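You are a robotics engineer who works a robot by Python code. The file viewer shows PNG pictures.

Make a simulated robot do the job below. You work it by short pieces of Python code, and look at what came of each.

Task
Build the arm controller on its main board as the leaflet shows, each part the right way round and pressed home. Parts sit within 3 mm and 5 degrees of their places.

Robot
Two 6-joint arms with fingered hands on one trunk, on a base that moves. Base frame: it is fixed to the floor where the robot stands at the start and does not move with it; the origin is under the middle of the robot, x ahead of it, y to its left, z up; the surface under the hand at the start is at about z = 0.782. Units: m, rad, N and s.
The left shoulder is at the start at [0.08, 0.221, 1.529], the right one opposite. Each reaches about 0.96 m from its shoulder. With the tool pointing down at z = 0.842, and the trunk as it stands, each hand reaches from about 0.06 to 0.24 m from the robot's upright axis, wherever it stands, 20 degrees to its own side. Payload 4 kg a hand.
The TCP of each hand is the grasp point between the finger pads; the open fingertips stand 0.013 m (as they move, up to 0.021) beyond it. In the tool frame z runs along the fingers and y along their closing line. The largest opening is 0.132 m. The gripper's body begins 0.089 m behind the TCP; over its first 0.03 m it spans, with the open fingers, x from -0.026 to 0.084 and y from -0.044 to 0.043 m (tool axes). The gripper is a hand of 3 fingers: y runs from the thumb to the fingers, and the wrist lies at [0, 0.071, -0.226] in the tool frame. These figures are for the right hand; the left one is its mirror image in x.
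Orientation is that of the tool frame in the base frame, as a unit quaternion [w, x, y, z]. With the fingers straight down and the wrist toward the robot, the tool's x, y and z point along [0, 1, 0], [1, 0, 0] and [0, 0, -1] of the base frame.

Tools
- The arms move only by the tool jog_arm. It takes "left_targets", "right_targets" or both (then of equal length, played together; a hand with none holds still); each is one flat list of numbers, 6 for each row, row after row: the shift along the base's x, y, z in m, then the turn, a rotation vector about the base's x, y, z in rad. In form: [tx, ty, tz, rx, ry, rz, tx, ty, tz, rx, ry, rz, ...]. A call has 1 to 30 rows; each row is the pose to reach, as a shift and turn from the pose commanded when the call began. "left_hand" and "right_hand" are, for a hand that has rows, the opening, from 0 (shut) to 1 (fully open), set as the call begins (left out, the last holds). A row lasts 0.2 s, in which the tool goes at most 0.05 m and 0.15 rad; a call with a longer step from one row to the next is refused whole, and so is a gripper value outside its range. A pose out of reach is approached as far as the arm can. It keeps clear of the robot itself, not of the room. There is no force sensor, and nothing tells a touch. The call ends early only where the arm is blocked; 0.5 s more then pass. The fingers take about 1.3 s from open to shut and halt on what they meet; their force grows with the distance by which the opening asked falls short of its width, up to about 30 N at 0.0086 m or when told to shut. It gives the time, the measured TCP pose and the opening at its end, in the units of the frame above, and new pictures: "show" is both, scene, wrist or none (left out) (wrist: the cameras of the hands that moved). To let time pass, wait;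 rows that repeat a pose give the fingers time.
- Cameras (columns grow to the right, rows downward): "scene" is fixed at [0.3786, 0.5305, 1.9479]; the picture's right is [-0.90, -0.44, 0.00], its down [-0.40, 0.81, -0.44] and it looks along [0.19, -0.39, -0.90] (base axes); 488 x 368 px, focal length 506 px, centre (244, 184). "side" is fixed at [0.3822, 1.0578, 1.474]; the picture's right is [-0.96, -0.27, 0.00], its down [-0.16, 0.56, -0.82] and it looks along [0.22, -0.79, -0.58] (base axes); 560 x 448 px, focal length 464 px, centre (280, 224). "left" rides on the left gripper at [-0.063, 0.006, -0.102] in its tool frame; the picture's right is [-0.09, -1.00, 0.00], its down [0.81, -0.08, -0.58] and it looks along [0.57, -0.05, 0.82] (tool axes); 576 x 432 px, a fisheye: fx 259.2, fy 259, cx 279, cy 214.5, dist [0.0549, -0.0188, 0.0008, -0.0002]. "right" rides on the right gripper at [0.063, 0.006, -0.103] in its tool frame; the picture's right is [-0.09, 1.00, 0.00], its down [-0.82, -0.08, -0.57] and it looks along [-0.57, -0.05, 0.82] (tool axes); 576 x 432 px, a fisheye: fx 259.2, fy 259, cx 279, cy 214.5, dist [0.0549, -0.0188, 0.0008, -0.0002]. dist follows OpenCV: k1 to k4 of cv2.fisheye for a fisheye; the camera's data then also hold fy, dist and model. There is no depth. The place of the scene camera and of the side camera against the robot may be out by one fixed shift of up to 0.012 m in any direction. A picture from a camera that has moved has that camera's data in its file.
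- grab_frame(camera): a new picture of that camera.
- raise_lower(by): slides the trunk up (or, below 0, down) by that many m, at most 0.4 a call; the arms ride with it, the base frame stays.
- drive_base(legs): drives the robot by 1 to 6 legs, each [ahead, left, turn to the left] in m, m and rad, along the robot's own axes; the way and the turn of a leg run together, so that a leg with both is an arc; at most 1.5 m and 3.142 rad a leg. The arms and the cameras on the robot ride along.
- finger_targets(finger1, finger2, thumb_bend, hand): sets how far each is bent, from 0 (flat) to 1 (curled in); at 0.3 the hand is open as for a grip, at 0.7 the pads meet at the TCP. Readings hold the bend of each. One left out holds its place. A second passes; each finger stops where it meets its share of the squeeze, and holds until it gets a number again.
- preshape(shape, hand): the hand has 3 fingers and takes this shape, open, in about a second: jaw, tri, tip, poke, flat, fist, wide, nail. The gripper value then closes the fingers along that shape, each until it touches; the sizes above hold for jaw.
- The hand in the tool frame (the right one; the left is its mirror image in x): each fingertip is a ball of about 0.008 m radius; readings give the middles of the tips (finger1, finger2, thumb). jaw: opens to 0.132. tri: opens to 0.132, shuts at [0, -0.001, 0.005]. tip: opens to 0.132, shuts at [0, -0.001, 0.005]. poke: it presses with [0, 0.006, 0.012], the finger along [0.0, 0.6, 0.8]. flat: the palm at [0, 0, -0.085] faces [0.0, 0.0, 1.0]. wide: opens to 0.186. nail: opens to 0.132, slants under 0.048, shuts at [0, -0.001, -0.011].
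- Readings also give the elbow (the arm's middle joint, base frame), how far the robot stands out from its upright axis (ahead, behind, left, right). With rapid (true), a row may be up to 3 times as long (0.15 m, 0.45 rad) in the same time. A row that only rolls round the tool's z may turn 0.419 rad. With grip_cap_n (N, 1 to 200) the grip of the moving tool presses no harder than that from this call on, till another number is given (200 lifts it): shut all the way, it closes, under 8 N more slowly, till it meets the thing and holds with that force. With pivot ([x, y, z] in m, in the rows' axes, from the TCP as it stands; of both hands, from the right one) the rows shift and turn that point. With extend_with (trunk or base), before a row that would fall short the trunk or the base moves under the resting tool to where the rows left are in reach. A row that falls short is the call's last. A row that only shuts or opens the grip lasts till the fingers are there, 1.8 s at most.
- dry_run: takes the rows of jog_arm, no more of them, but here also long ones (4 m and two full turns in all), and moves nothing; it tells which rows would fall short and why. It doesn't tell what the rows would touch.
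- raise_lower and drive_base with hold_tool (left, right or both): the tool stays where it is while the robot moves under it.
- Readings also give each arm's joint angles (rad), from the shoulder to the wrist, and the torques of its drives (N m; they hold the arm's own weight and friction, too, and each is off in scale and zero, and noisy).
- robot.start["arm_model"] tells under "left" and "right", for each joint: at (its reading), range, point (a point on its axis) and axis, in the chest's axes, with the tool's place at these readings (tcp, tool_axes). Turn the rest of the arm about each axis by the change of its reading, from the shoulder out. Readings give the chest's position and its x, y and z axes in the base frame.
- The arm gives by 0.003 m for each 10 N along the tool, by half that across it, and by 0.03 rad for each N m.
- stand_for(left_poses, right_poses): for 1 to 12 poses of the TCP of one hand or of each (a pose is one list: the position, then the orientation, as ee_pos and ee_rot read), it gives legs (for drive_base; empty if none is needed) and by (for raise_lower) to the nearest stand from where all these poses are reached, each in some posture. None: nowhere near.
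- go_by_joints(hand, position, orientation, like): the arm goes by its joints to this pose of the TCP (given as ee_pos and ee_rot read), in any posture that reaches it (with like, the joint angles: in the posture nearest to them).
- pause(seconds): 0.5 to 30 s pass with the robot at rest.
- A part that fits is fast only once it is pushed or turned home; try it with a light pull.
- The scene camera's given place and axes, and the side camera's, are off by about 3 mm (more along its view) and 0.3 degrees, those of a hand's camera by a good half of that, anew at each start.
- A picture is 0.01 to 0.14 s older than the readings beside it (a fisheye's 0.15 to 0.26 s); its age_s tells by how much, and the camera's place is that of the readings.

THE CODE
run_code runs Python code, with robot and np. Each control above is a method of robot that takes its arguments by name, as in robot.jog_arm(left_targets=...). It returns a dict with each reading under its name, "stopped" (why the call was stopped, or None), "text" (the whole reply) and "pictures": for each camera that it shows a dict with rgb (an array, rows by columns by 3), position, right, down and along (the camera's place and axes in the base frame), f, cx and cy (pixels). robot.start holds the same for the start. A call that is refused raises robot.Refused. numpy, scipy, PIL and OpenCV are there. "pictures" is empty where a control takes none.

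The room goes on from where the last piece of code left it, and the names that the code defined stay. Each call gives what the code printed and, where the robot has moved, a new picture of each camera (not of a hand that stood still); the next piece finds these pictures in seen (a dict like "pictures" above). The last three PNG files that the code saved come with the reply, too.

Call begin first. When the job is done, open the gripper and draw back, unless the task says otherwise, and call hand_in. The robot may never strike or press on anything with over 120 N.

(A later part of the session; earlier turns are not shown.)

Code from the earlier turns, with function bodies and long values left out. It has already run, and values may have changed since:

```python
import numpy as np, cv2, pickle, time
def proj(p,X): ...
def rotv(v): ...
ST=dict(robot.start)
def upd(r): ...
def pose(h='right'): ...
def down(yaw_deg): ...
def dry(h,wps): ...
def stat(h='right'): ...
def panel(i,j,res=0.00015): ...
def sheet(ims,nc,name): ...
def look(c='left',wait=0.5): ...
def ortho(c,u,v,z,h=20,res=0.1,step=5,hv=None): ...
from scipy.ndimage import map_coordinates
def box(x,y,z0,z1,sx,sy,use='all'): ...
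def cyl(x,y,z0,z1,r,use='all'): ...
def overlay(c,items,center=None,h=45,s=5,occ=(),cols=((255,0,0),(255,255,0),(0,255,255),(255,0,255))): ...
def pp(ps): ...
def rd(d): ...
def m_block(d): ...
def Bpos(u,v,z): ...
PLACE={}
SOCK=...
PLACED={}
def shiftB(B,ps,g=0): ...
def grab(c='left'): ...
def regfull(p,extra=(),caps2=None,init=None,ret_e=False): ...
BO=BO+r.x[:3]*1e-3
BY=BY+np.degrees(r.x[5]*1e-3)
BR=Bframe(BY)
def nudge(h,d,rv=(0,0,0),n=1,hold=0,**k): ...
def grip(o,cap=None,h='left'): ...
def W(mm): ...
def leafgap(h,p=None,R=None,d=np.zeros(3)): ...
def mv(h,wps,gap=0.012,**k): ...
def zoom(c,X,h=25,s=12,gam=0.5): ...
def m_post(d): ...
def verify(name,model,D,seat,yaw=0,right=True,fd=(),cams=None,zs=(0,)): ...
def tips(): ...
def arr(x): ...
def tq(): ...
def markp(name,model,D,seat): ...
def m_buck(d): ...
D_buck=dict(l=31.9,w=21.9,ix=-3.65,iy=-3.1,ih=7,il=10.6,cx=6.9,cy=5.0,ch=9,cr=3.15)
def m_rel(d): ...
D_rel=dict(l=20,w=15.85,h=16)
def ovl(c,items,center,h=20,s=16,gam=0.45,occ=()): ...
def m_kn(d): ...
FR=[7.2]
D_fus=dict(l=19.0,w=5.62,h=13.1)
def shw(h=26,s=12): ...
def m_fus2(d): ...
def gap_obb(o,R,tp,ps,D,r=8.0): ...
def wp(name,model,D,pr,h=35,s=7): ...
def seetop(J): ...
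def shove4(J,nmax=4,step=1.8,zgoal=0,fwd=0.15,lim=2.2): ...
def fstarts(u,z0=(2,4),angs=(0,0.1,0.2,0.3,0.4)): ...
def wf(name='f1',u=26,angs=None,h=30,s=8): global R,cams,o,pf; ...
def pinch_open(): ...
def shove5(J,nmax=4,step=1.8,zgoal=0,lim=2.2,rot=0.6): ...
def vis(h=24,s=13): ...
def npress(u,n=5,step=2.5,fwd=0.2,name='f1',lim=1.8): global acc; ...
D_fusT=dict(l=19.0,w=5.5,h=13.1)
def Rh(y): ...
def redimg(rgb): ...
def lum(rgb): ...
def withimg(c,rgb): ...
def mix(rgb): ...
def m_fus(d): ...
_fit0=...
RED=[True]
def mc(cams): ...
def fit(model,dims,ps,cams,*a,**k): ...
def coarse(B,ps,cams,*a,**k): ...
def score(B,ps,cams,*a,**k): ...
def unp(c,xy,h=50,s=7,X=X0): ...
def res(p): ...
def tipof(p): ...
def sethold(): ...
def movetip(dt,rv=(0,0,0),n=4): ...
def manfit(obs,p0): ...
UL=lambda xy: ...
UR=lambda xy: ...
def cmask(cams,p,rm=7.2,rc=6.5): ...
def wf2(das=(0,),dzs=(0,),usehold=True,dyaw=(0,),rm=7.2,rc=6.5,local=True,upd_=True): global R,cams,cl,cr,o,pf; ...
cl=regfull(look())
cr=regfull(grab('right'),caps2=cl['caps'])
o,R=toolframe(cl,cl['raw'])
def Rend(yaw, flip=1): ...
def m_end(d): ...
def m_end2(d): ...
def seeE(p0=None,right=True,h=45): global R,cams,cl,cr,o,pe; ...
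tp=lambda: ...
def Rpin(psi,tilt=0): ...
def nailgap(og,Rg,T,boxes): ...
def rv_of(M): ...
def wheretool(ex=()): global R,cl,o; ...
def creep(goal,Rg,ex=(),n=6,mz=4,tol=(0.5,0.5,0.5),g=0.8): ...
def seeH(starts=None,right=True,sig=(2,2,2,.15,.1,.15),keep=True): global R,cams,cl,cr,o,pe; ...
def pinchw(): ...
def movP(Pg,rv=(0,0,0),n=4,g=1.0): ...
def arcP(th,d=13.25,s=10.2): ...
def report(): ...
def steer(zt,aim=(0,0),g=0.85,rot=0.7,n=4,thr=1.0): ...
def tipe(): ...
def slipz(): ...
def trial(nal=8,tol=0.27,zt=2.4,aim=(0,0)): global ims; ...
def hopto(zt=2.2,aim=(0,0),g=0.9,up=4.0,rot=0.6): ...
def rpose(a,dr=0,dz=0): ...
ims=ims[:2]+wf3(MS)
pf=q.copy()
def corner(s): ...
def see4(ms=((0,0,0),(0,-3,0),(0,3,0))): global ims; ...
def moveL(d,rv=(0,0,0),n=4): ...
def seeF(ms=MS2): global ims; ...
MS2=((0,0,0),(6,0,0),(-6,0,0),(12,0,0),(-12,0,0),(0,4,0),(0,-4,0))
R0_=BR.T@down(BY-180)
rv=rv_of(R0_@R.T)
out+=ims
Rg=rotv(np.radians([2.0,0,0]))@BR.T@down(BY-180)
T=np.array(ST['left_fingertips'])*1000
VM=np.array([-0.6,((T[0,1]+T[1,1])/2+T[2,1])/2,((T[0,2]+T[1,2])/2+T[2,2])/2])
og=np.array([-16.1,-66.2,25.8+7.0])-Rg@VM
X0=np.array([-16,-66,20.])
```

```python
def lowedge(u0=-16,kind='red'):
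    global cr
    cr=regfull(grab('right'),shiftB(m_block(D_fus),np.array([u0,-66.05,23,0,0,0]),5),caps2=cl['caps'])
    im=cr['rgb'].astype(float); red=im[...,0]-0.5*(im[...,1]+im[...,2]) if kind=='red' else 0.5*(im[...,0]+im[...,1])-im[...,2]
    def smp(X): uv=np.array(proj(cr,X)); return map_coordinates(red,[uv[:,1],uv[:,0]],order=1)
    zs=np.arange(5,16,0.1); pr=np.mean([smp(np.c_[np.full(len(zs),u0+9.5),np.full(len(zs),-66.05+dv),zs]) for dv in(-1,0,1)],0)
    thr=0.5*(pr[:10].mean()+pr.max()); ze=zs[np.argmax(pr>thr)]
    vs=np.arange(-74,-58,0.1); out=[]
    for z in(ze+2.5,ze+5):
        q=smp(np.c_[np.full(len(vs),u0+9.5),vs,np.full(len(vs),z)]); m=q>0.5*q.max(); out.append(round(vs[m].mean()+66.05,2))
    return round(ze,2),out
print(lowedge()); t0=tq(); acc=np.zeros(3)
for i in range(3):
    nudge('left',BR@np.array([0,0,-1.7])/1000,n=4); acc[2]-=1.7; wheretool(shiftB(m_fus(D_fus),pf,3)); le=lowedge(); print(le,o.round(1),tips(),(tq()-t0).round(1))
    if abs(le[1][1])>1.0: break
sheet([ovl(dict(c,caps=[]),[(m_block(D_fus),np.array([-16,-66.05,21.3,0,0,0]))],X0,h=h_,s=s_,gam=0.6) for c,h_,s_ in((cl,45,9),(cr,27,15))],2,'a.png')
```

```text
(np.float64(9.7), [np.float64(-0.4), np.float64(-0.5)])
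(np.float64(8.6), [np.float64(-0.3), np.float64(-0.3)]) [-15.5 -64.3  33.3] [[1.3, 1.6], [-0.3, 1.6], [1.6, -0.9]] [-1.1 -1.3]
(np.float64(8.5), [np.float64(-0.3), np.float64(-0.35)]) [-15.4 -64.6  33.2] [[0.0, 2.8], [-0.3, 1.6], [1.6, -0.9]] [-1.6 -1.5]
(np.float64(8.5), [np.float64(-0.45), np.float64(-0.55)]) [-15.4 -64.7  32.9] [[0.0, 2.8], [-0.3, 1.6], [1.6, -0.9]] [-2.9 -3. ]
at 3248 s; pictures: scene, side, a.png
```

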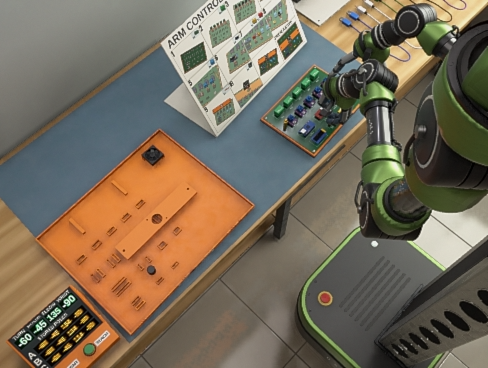

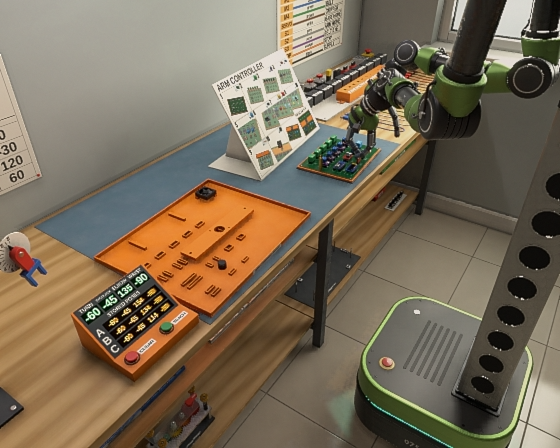

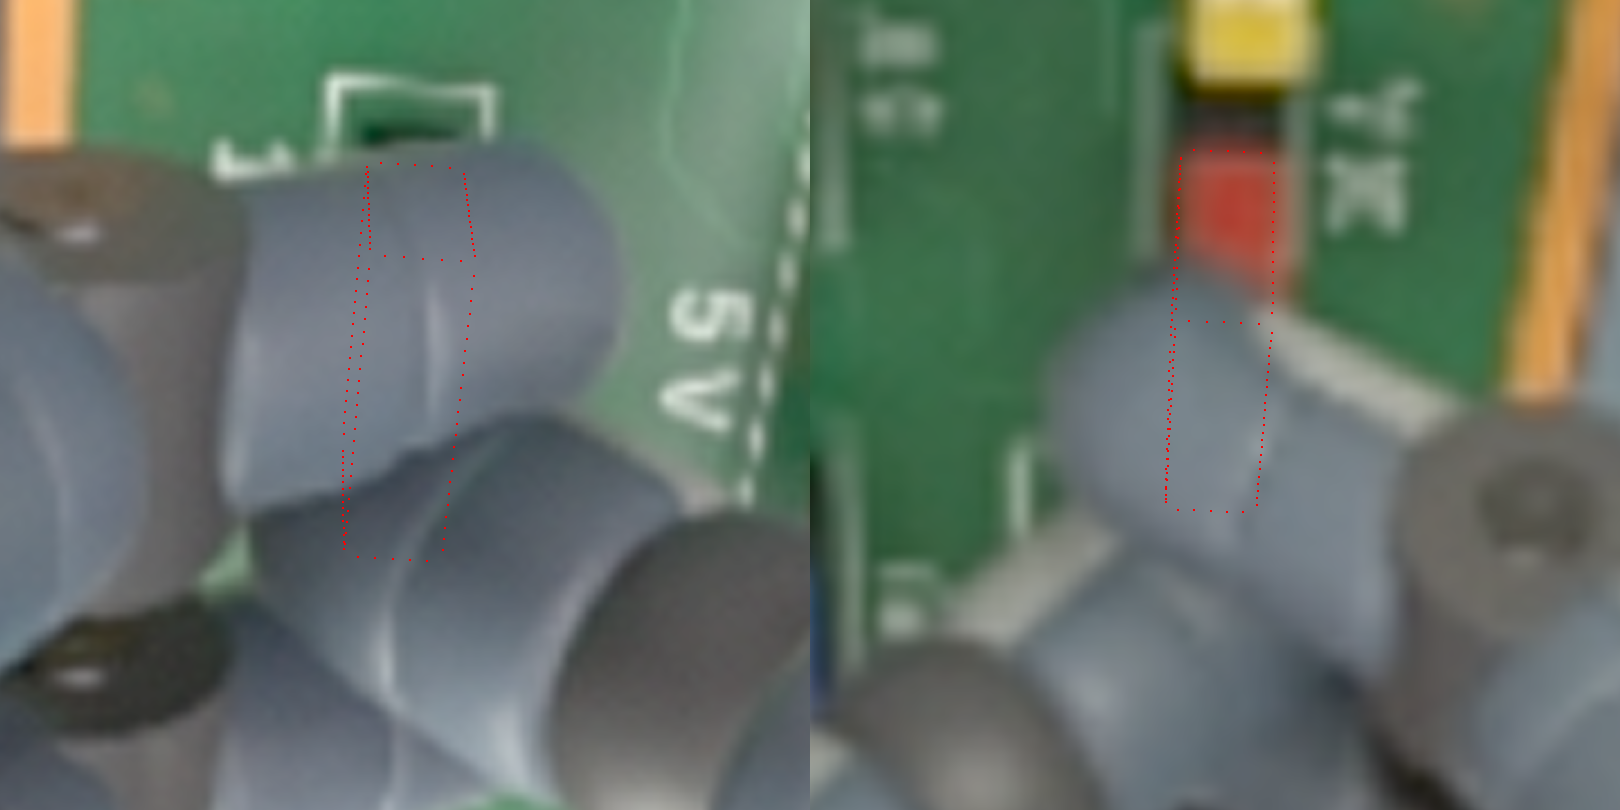

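```python
nudge('left',BR@np.array([0,-0.3,-1.8])/1000,n=4); wheretool(shiftB(m_fus(D_fus),pf,3)); print(lowedge(),o.round(1),(tq()-t0).round(1))
nudge('left',BR@np.array([0,0.3,9])/1000,n=5); nudge('left',BR@np.array([0,0,16])/1000,n=4)
print(lowedge()); grip(W(50),200); upd(robot.pause(seconds=0.5))
PLACE['f0']=PLACE.get('f0',(-16,-66.05))
p0_,cams=verify('f0',m_block,D_fusT,21.3); RED[0]=False; FR[0]=9.5
p1_,_=verify('f1',m_block,D_fusT,21.3,cams=cams); pb_,_=verify('buck',m_buck,D_buck,12.6,cams=cams)
sheet([ovl(c,[(m_block(D_fusT),p0_),(m_block(D_fusT),p1_),(m_buck(D_buck),pb_)],[0,-52,15],h=h_,s=s_,gam=0.7) for c,h_,s_ in zip(cams,(70,50),(5,7))],2,'a.png')
```

```text
(np.float64(8.4), [np.float64(-0.2), np.float64(-0.2)]) [-15.2 -64.2  32.4] [-4.2 -4.6]
(np.float64(8.5), [np.float64(-0.05), np.float64(-0.1)])
VERIFY f0 off [0.19 0.14 0.23 | -0.6 1.4 -0.5] {'n': 219, 'inl': 0.71, 'med': 0.25} sc 0.68 
VERIFY f1 off [0.39 0.02 1.38 | 0.5 0.6 -0.0] {'n': 220, 'inl': 0.73, 'med': 0.23} sc 0.70 
VERIFY buck off [0.32 -0.11 0.49 | -0.0 -0.1 0.0] {'n': 494, 'inl': 0.7, 'med': 0.26} sc 0.61
at 3254 s; pictures: scene, left, side, a.png
```

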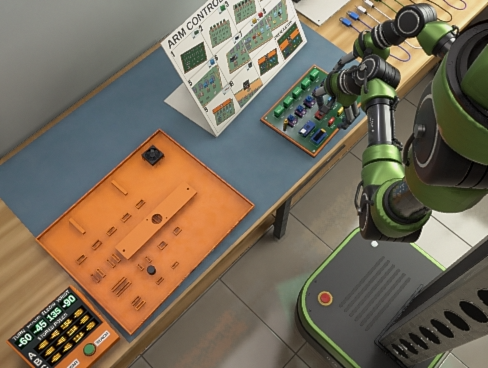

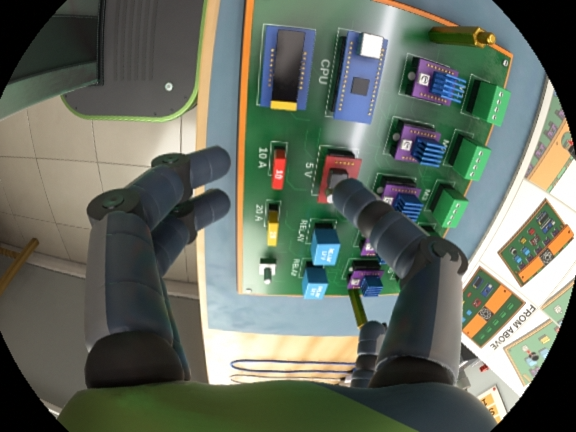

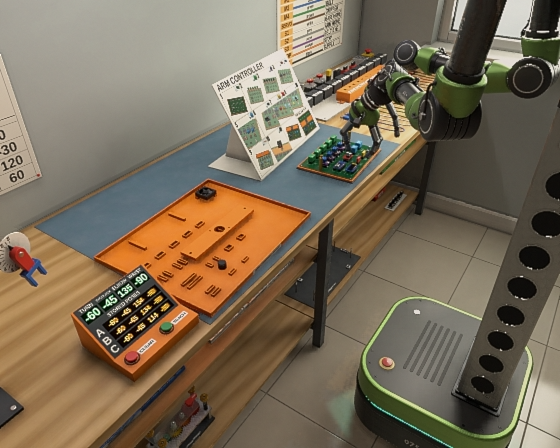

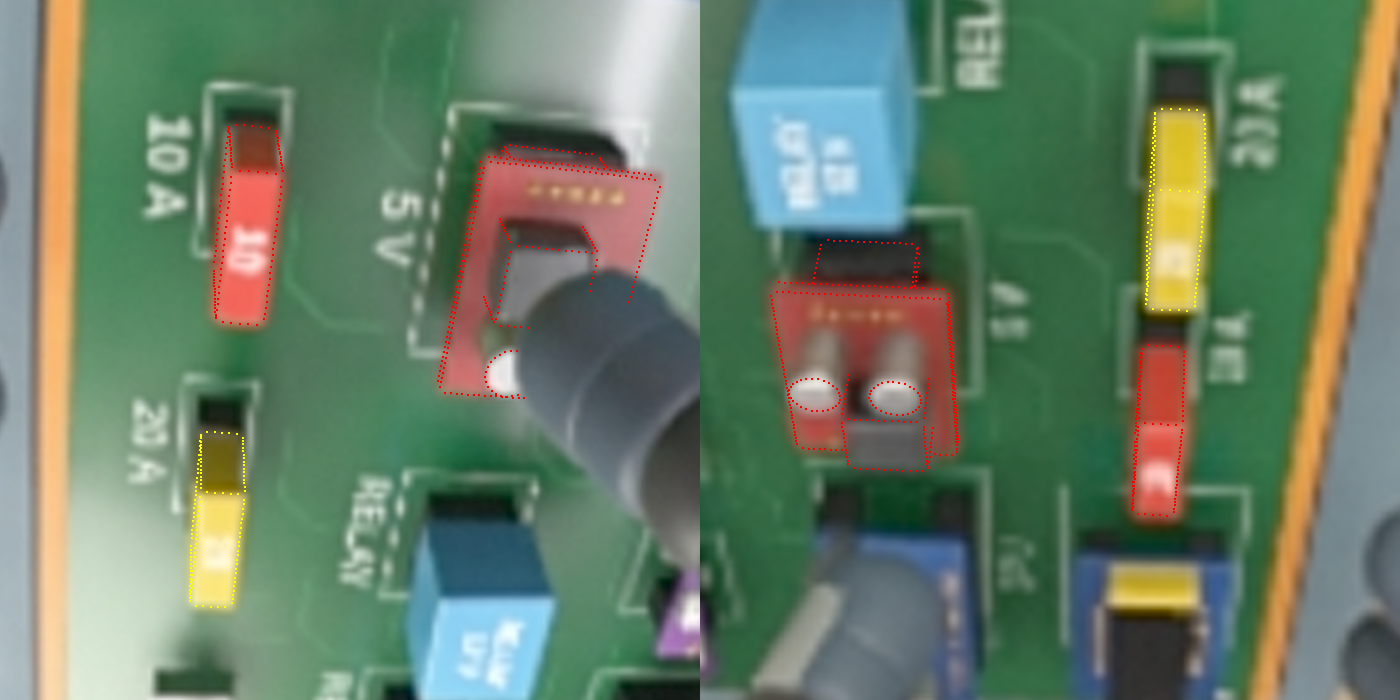

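```python
markp('f0',m_block,D_fusT,21.3); markp('f1',m_block,D_fusT,21.3); print(PLACED['f0'])
RF=rotv(np.radians([2.0,0,0]))@BR.T@down(BY-180)
def fist():
    grip(W(1.0),200); upd(robot.pause(seconds=0.7))
def fist_over(u,v,ztop,zs=62,Rq=None,h=2.0):
    Rq=RF if Rq is None else Rq
    og=np.array([u,v,ztop+12.2+h])-(Rq@np.array([-0.6,1.3,0]))*[1,1,0]; p,R0=pose('left'); z0=max(p[2],Bpos(0,0,zs)[2])
    mv('left',[(np.r_[p[:2],z0],R0),(np.r_[Bpos(*og)[:2],z0],BR@Rq),(Bpos(*(og+[0,0,8])),BR@Rq)],step=0.015)
    creep(og,Rq,n=6,mz=7,tol=(0.7,0.5,1.0)); return og
pr,Rr=pose('right'); mv('right',[(pr+BR@np.array([0.042,0,0.0]),Rr)],step=0.02)
fist(); og=fist_over(26.2,-66.05,22.6); print(lowedge(26,'y')); t0=tq()
for i in range(6):
    wheretool(); e=(og-o)[:2]; nudge('left',BR@np.r_[np.clip(0.4*e,-0.3,0.3),-2.2]/1000,n=4); wheretool(); le=lowedge(26,'y'); print(le,o.round(1),tips(),(tq()-t0).round(1))
    if abs(le[1][1])>1.2 or (tq()-t0)[1]<-6: break
sheet([ovl(dict(c,caps=[]),[(m_block(D_fus),np.array([26,-66.05,21.3,0,0,0]))],[26,-66,20],h=h_,s=s_,gam=0.6) for c,h_,s_ in((cl,45,9),(cr,27,15))],2,'a.png')
```

```text
[{'c': array([-16.  , -66.05,  14.75]), 'h': array([9.5 , 2.75, 6.55]), 'use': 'none'}]
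  at [ 28.4 -65.1  45.9] err [-1.6  0.4 -9.1] [ 0.1  0.1 -0.2] [[-0.2, 3.4], [-1.2, 3.2], [1.1, 0.2]]
  at [ 27.9 -64.   38.7] err [-1.1 -0.8 -1.9] [ 0.1  0.1 -0.2] [[-0.2, 3.4], [-1.2, 3.2], [1.1, 0.2]]
  at [ 27.  -64.6  36.9] err [-0.2 -0.2 -0.1] [ 0.1  0.1 -0.2] [[-0.2, 3.4], [-1.2, 3.2], [1.1, 0.2]]
(np.float64(9.4), [np.float64(-0.1), np.float64(-0.05)])
(np.float64(9.5), [np.float64(-0.1), np.float64(-0.05)]) [ 26.5 -64.8  35.6] [[-0.2, 3.4], [-1.2, 3.2], [1.1, 0.2]] [0.2 0.1]
(np.float64(9.3), [np.float64(0.15), np.float64(0.15)]) [ 27.3 -64.5  34.8] [[-0.2, 3.4], [-0.4, 3.1], [1.1, 0.2]] [-0.9 -1.5]
(np.float64(8.6), [np.float64(0.1), np.float64(0.15)]) [ 27.5 -64.1  34. ] [[-0.2, 3.4], [-0.7, 2.1], [1.1, 0.2]] [-2.5 -2.2]
(np.float64(8.3), [np.float64(0.05), np.float64(0.1)]) [ 27.3 -64.   33.3] [[-1.9, 1.3], [-0.7, 2.1], [-0.5, -0.6]] [-3.5 -3.7]
(np.float64(8.2), [np.float64(-0.0), np.float64(-0.0)]) [ 27.4 -63.9  32.8] [[-1.7, 2.0], [-0.7, 2.1], [-0.5, -0.6]] [-6.2 -5.2]
(np.float64(8.0), [np.float64(-0.0), np.float64(-0.0)]) [ 27.5 -63.8  32.6] [[-1.7, 2.0], [-0.7, 2.1], [2.0, -1.0]] [-6.6 -5.9]
at 3276 s; pictures: scene, right, left, side, a.png
```

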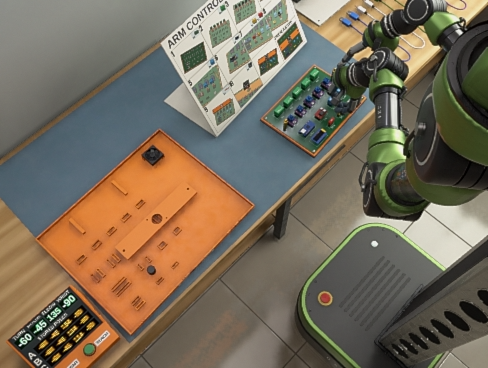

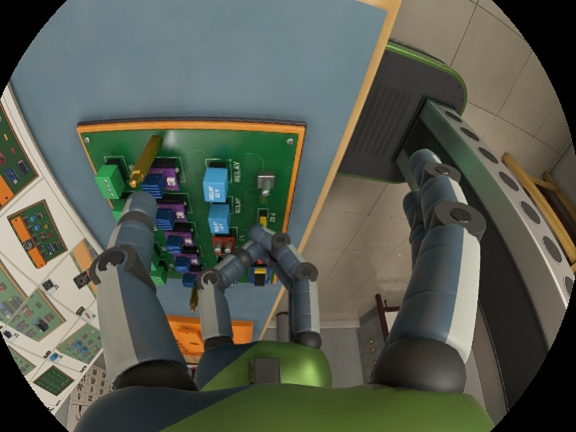

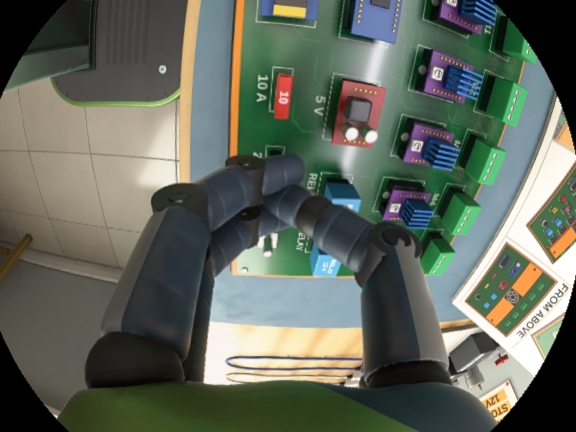

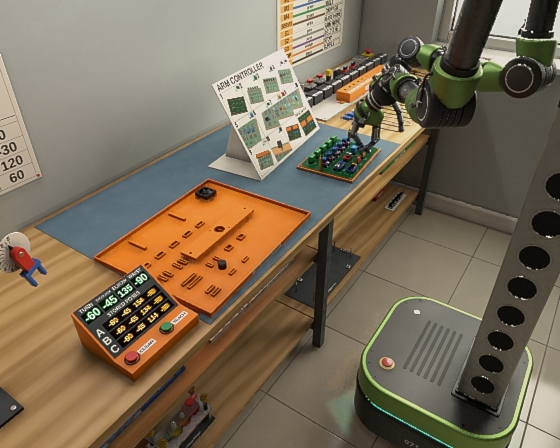

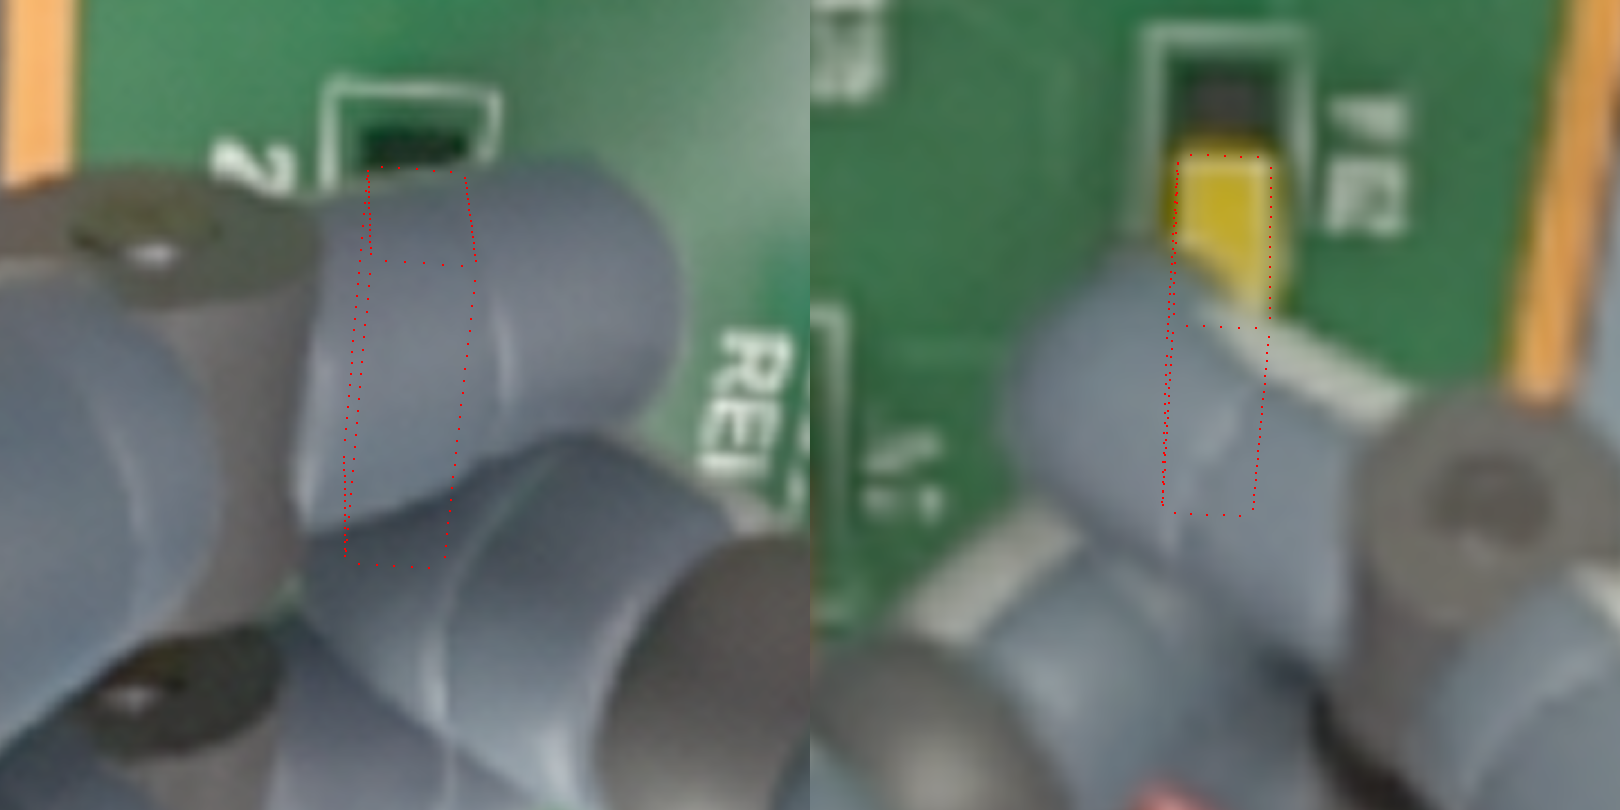

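```python
nudge('left',BR@np.array([0,0,12])/1000,n=5); nudge('left',BR@np.array([0,0,16])/1000,n=4); print('yellow',lowedge(26,'y'))
def fistpress(u,v,ztop,dq=-5.0,nmax=6,step=2.4,Rq=None):
    og=fist_over(u,v,ztop,Rq=Rq); t0=tq(); tot=0
    for i in range(nmax):
        nudge('left',BR@np.array([0,0,-step])/1000,n=4); tot+=step; wheretool(); d=tq()-t0; print('    push %.1f'%tot,o.round(1),d.round(1))
        if d[1]<dq or np.abs(o-og)[:2].max()>2.5: break
    nudge('left',BR@np.array([0,0,tot+2])/1000,n=5); nudge('left',BR@np.array([0,0,18])/1000,n=4)
pr,Rr=pose('right'); mv('right',[(pr+BR@np.array([0.02,0.02,0.0]),Rr)],step=0.02)
grip(W(60),200); upd(robot.pause(seconds=0.5))
p1_,cams=verify('f1',m_block,D_fusT,21.3); verify('f0',m_block,D_fusT,21.3,cams=cams); verify('r0',m_rel,D_rel,24.0,cams=cams); verify('r1',m_rel,D_rel,24.0,cams=cams); verify('buck',m_buck,D_buck,12.6,cams=cams)
print(PLACE)
```

```text
yellow (np.float64(8.1), [np.float64(-0.2), np.float64(-0.2)])
VERIFY f1 off [0.44 0.01 0.38 | -0.3 0.6 -0.9] {'n': 212, 'inl': 0.74, 'med': 0.23} sc 0.71 
VERIFY f0 off [0.51 0.17 0.44 | -1.1 0.1 0.3] {'n': 182, 'inl': 0.69, 'med': 0.23} sc 0.67 
VERIFY r0 off [0.23 -0.01 0.69 | 0.4 1.3 1.9] {'n': 329, 'inl': 0.86, 'med': 0.23} sc 0.78 
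VERIFY r1 off [0.33 -0.07 0.62 | 0.2 0.9 -1.5] {'n': 328, 'inl': 0.89, 'med': 0.17} sc 0.78 
VERIFY buck off [-0.08 -0.06 0.41 | -0.2 0.6 0.4] {'n': 483, 'inl': 0.67, 'med': 0.25} sc 0.64 
{'t0': (-80, 62.1), 'd0': (-80, 18), 't1': (-40, 62.1), 'd1': (-40, 18), 't2': (0, 62.1), 'd2': (0, 18), 't3': (40, 62.1), 'd3': (40, 18), 't4': (80, 62.1), 'd4': (80, 18), 'cpu': (-72, -28.1), 'buck': (-10, -28.1), 'r0': (40, -28.1), 'r1': (80, -28.1), 'oled': (-72, -67.2), 'f0': (-16, -66.05), 'f1': (26, -66.05), 'knob': (80, -66)}
at 3282 s; pictures: scene, right, left, side
```

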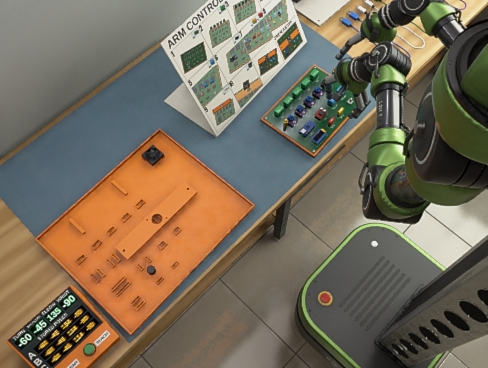

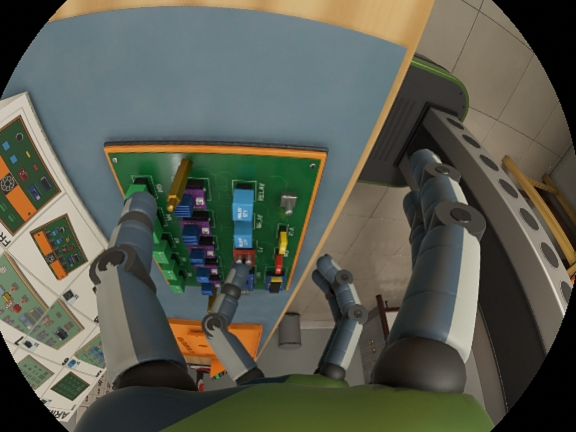

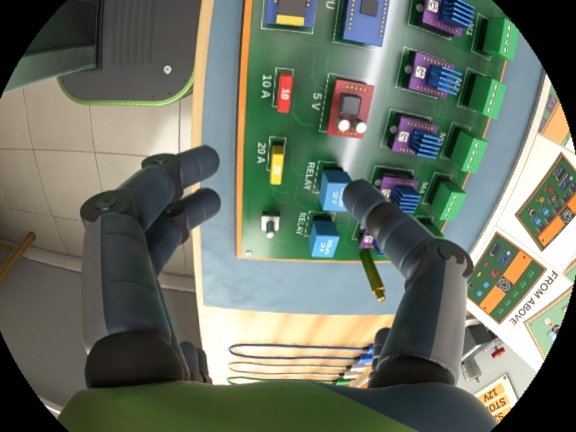

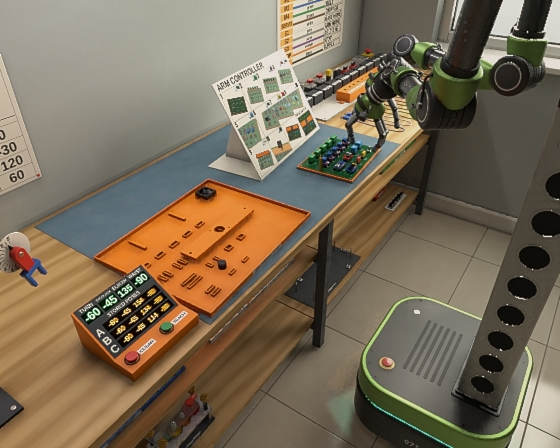

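```python
import inspect
from PIL import Image
ims=[arr(panel(c,r)) for c,r in [(3,1),(0,2),(1,2),(3,2)]]
print([i.shape for i in ims])
h=min(i.shape[0] for i in ims); w=min(i.shape[1] for i in ims)
im=np.vstack([np.hstack([ims[0][:h,:w],ims[1][:h,:w]]),np.hstack([ims[2][:h,:w],ims[3][:h,:w]])])
Image.fromarray(im.astype(np.uint8)).save('leaf.png')
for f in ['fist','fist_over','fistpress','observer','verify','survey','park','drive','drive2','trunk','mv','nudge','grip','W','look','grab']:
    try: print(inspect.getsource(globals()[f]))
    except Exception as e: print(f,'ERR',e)
```

```text
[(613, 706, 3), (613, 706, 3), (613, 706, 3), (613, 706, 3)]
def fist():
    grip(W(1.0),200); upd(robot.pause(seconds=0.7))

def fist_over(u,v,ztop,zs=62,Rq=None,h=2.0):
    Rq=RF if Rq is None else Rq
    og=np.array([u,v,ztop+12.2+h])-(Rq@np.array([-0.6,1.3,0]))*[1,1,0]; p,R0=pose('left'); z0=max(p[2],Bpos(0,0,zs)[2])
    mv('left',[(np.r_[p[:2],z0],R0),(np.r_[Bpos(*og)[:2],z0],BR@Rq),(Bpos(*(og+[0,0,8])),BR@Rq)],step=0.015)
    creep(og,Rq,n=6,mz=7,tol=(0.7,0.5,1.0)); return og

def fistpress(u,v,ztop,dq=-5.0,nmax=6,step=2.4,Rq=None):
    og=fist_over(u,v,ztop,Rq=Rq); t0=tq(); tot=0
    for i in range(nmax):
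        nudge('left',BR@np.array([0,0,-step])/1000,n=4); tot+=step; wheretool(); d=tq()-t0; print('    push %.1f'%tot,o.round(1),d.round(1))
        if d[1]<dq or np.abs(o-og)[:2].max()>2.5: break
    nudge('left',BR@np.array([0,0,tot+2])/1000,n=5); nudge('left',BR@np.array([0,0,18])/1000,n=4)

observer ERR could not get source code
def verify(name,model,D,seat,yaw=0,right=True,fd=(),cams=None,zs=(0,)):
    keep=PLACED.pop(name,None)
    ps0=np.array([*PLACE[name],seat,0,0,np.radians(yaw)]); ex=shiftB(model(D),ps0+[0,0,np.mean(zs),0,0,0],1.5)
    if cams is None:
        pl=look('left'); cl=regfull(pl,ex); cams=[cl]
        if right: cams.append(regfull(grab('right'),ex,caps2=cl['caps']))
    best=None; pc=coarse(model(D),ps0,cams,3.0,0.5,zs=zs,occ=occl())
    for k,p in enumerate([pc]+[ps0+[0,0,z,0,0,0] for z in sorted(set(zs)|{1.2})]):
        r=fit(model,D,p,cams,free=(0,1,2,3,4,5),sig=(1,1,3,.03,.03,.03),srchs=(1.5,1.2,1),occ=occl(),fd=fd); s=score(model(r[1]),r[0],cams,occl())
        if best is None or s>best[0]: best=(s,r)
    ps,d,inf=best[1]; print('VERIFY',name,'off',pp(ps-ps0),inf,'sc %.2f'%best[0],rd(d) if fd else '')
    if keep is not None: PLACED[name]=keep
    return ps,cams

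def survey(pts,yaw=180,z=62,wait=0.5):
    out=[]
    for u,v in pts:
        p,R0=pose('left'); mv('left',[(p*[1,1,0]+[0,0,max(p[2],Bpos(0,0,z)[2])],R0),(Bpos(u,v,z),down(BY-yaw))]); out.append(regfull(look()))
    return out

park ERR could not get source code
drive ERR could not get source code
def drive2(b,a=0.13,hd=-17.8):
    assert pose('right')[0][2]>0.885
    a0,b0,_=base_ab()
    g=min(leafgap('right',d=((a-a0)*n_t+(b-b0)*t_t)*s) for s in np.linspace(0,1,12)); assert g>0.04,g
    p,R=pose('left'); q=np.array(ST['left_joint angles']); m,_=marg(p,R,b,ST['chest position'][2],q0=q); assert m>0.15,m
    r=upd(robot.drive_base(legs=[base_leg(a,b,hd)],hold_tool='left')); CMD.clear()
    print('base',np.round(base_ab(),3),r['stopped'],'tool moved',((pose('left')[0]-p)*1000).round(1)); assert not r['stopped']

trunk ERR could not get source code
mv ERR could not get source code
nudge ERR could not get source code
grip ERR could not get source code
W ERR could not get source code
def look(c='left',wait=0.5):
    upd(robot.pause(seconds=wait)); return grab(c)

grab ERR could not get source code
at 3282 s; pictures: leaf.png
```

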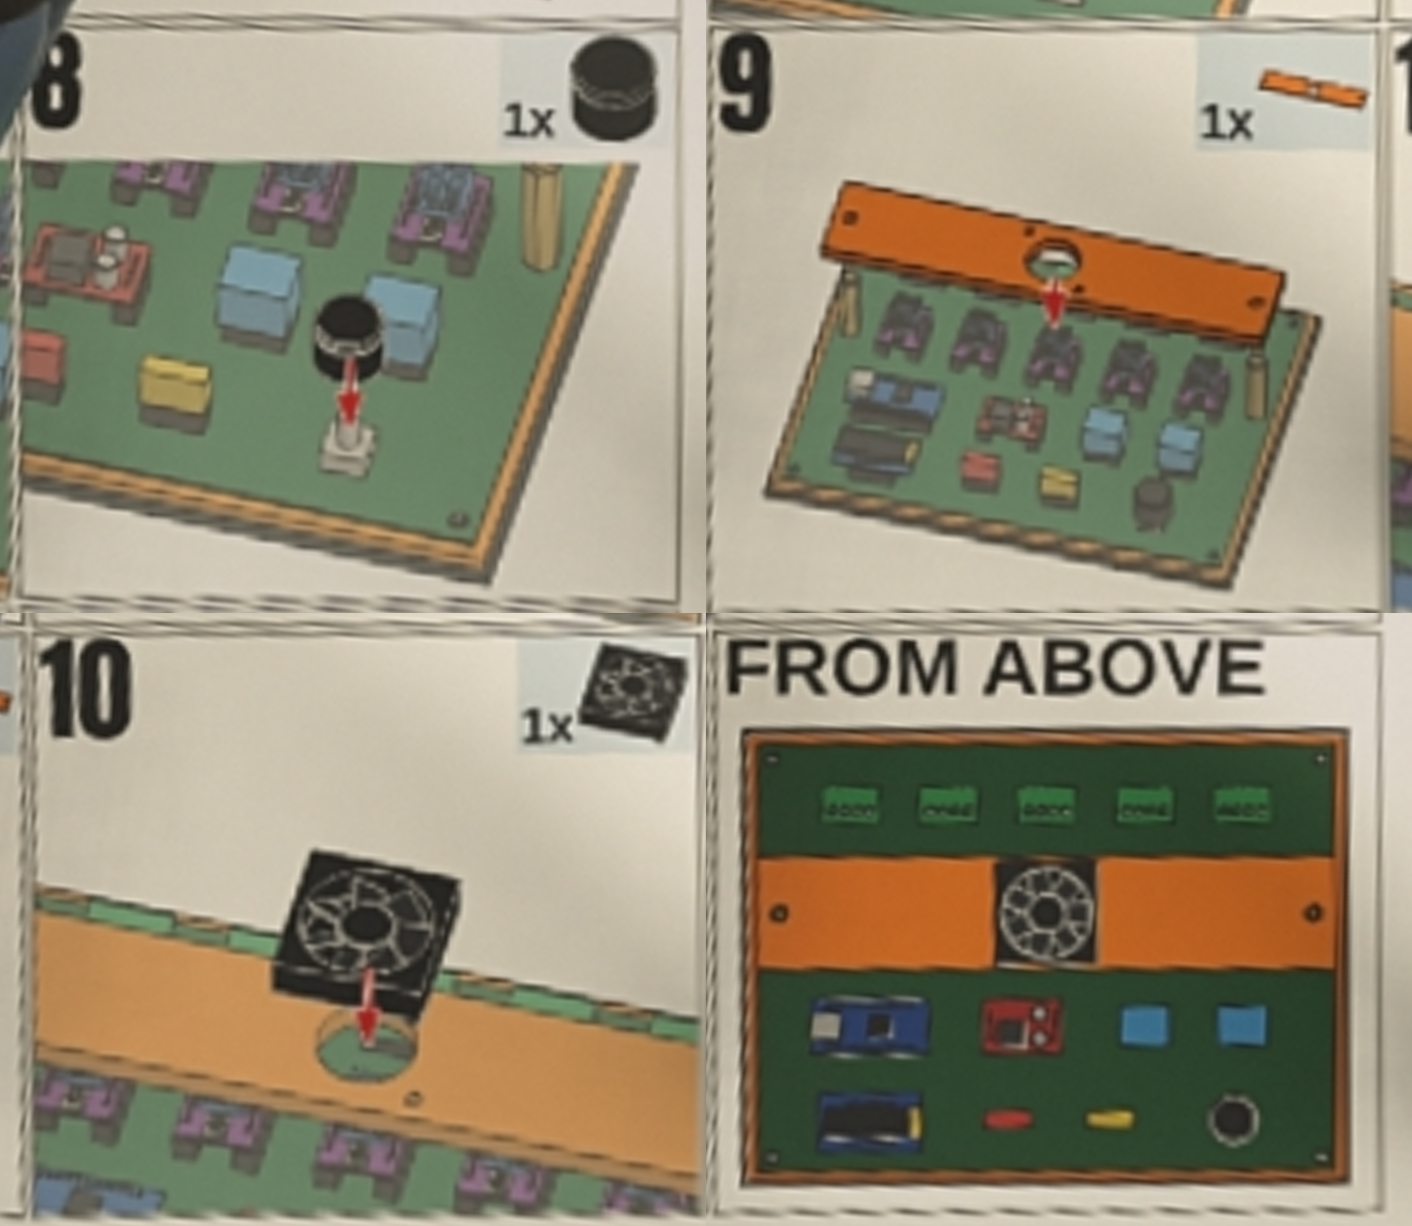

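```python
print(stat() if callable(stat) else '')
p,Rr=pose('right'); print('right tool',BR.T@(p-BO)*1000)
print(RF.round(2))
fist(); print(tips())
fistpress(40,-28.1,24,dq=-4.5)
```

```text
right [ 0.4771 -0.41    0.8696] yaw 176.9 z [ 0.0082  0.2427 -0.9701] w 0.1317 q [ 0.304 -0.148  0.     1.792  0.569 -1.171  2.574] chest [0.1299, -0.0367, 1.4786] t 3281.6
None
right tool [148.3998 -48.3909  77.2024]
[[ 1.   -0.    0.  ]
 [-0.   -1.    0.03]
 [-0.   -0.03 -1.  ]]
[[0.2, 2.5], [-0.5, 2.8], [1.1, 0.1]]
  at [ 42.8 -28.5  44.8] err [-2.2  1.7 -6.6] [-0.   0.1 -0.2] [[1.5, 1.7], [-0.5, 2.8], [1.1, 0.1]]
  at [ 40.6 -26.4  39.5] err [-0.  -0.4 -1.3] [-0.   0.1 -0.2] [[1.5, 1.7], [-0.5, 2.8], [1.1, 0.1]]
  at [ 40.8 -26.3  39.6] err [-0.2 -0.5 -1.4] [ 0.   0.2 -0.2] [[1.5, 1.7], [-0.5, 2.8], [1.1, 0.1]]
  at [ 40.3 -26.6  39. ] err [ 0.3 -0.2 -0.8] [-0.   0.1 -0.2] [[1.5, 1.7], [-0.5, 2.8], [1.1, 0.1]]
    push 2.4 [ 40.  -27.   37.8] [-0.5 -0.5]
    push 4.8 [ 40.2 -27.   37.2] [-2.  -2.3]
    push 7.2 [ 40.2 -27.1  36.7] [-4.7 -3.7]
    push 9.6 [ 40.4 -26.9  36.6] [-4.2 -4.4]
    push 12.0 [ 40.7 -26.4  36.2] [-7.3 -6.2]
at 3303 s; pictures: scene, left, side
```

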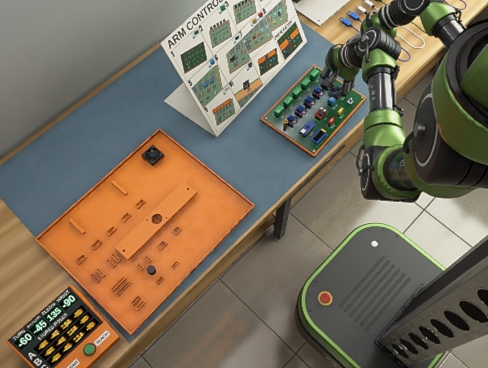

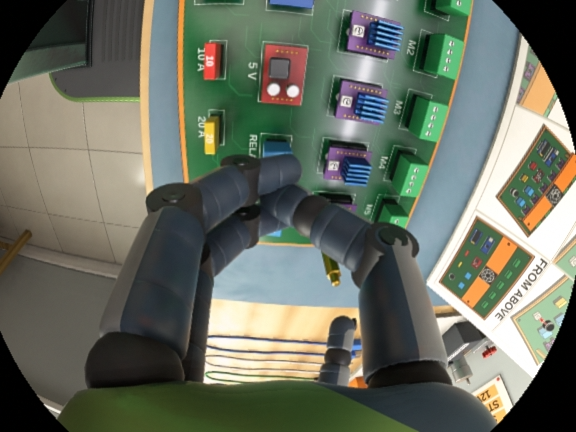

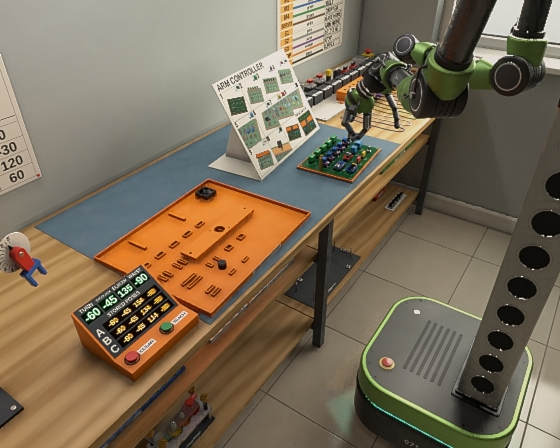

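```python
p,Rr=pose('right'); pn=p+BR@np.array([0.045,0,0.0])
print(leafgap('right',d=BR@np.array([0.045,0,0])))
print(dry('right',[(pn,Rr)]) if False else '')
mv('right',[(pn,Rr)],step=0.015); stat()
fistpress(80,-28.1,24,dq=-4.5)
```

```text
0.14739081349394176

right [ 0.4652 -0.4513  0.8683] yaw 176.8 z [ 0.011   0.2426 -0.9701] w 0.1317 q [ 0.424 -0.101  0.     1.745  0.618 -1.239  2.47 ] chest [0.1301, -0.0383, 1.4772] t 3303.9
  at [ 81.2 -27.2  46.3] err [-0.6  0.4 -8.1] [-0.2  0.1 -0.2] [[0.4, 2.1], [-0.6, 1.7], [2.1, -0.9]]
  at [ 80.8 -26.5  40.2] err [-0.2 -0.3 -2. ] [-0.1  0.1 -0.2] [[0.4, 2.1], [-0.6, 1.7], [2.1, -0.9]]
  at [ 81.  -27.1  38.8] err [-0.4  0.3 -0.6] [-0.1  0.1 -0.2] [[0.4, 2.1], [-0.6, 1.7], [2.1, -0.9]]
    push 2.4 [ 80.8 -27.4  37.3] [-0.4 -0.5]
    push 4.8 [ 80.8 -27.6  37. ] [-2.5 -2.1]
    push 7.2 [ 81.  -27.8  36.3] [-5. -4.]
    push 9.6 [ 81.1 -27.5  36.2] [-5.8 -5.1]
at 3318 s; pictures: scene, right, left, side
```

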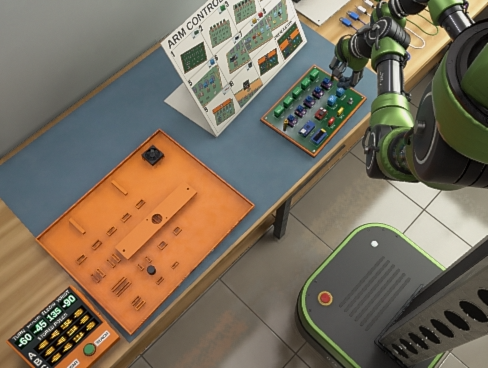

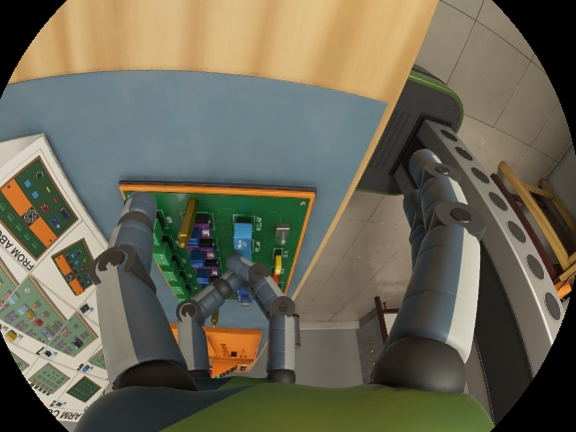

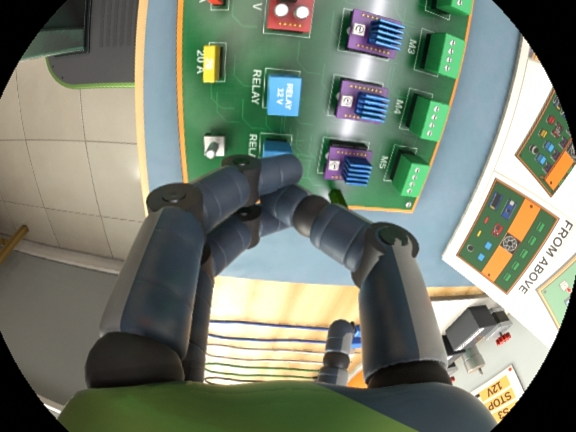

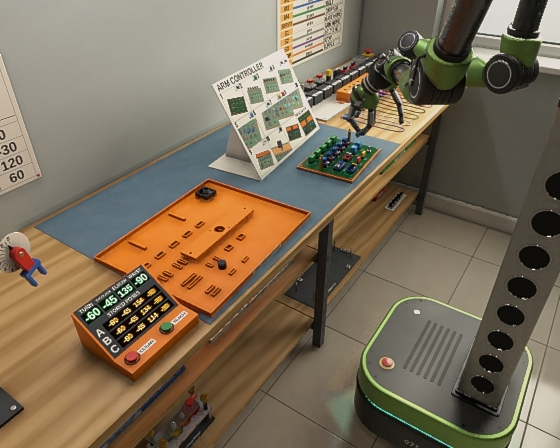

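```python
grip(W(70),200)
mv('left',[(Bpos(85,-62,62),BR@RF)],step=0.015)
cl=regfull(look()); cr=regfull(grab('right'),caps2=cl['caps'])
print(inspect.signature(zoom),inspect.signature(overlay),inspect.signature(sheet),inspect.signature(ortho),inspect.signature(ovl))
print(cl['position'].round(1),cr['position'].round(1))
for k in SOCK: print(k, SOCK[k]) if isinstance(SOCK,dict) else None
print(type(SOCK)); print(PLACE)
print(m_post({'h':42,'r':5,'ph':8,'pr':3}))
```

```text
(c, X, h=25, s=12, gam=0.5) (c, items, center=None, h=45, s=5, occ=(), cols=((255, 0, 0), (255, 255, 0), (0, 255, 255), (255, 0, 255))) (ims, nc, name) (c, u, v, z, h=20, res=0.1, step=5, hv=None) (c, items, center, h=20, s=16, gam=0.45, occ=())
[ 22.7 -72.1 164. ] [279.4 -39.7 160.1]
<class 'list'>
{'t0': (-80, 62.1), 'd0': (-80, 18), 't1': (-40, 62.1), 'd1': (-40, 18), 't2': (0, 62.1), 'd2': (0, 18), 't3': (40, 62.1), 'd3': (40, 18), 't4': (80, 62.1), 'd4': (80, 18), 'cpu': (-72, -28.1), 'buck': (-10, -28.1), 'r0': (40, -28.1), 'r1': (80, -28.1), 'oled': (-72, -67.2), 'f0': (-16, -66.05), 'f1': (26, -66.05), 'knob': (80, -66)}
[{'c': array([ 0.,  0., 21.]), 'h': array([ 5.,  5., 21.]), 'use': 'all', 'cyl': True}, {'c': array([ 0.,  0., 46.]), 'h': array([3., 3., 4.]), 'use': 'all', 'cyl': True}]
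at 3321 s; pictures: scene, left, side
```

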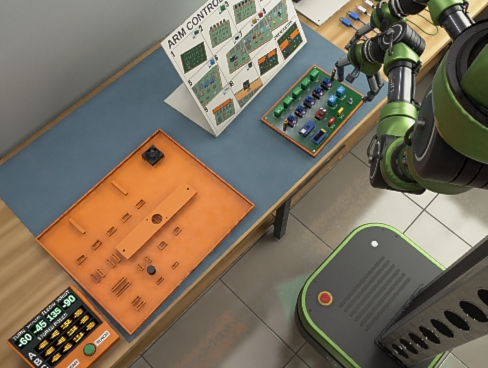

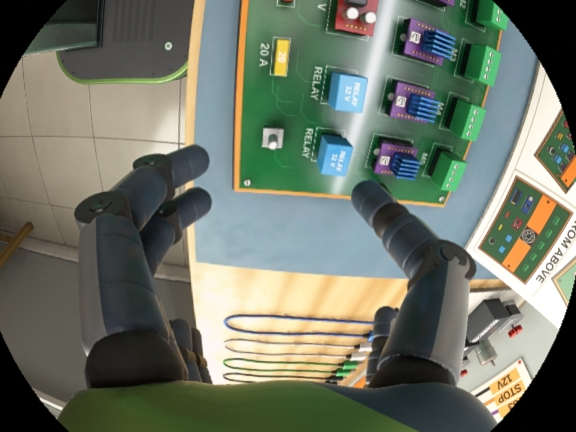

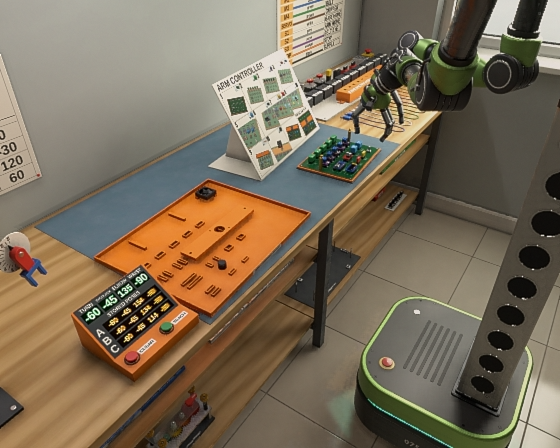

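```python
def m_sh(d): return [box(0,0,0,d['bh'],d['bx'],d['by']),cyl(0,0,d['bh'],d['h'],d['r'])]
D_sh=dict(bh=7.,bx=13.,by=13.,h=22.,r=3.)
print(m_sh(D_sh)); print(m_fus(D_fus)[0])
print([ (s['c'],s['h']) for s in SOCK if np.hypot(s['c'][0]-80,s['c'][1]+66)<15])
X=np.array([80,-66,12.])
sheet([zoom(cl,X,h=22,s=16),zoom(cr,X,h=22,s=16)],2,'a.png')
```

```text
[{'c': array([0. , 0. , 3.5]), 'h': array([6.5, 6.5, 3.5]), 'use': 'all'}, {'c': array([ 0. ,  0. , 14.5]), 'h': array([3. , 3. , 7.5]), 'use': 'all', 'cyl': True}]
{'c': array([ 0.  ,  0.  , -6.55]), 'h': array([9.5 , 2.81, 6.55]), 'use': 'all'}
[]
at 3321 s; pictures: a.png
```

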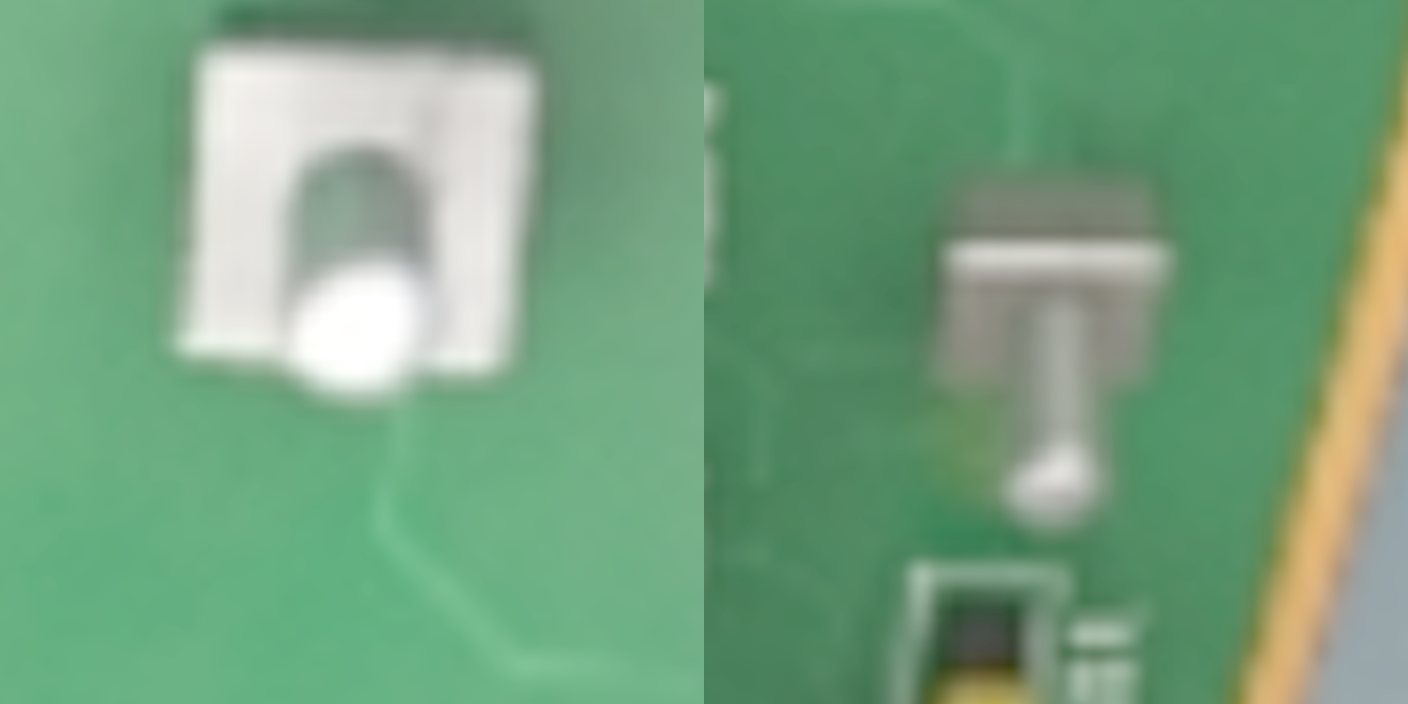

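```python
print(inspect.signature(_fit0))
ps0=np.array([80,-66,0,0,0,0.])
q,d,inf=fit(m_sh,D_sh,ps0,[cl,cr],free=(0,1),fd=('bh','bx','by','h','r'),srchs=(2,1.5,1,1)); print(pp(q),rd(d),inf)
D_sh2=d; q_sh=q
sheet([overlay(c,[(m_sh(d),q)],center=X,h=22,s=16) for c in(cl,cr)],2,'a.png')
print(len(SOCK),SOCK[-4:])
```

```text
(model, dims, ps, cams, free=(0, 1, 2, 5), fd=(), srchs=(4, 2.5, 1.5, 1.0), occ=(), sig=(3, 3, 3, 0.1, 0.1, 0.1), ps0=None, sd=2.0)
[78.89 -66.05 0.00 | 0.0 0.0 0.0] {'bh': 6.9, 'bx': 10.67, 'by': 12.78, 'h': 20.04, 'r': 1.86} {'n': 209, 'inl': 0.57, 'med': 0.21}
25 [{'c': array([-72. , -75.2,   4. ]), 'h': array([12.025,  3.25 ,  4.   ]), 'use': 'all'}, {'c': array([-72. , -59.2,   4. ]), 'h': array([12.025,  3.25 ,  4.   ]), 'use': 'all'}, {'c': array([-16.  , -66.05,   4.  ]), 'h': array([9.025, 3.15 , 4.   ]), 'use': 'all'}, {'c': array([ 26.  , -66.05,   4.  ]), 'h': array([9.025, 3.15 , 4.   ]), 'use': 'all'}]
at 3321 s; pictures: a.png
```

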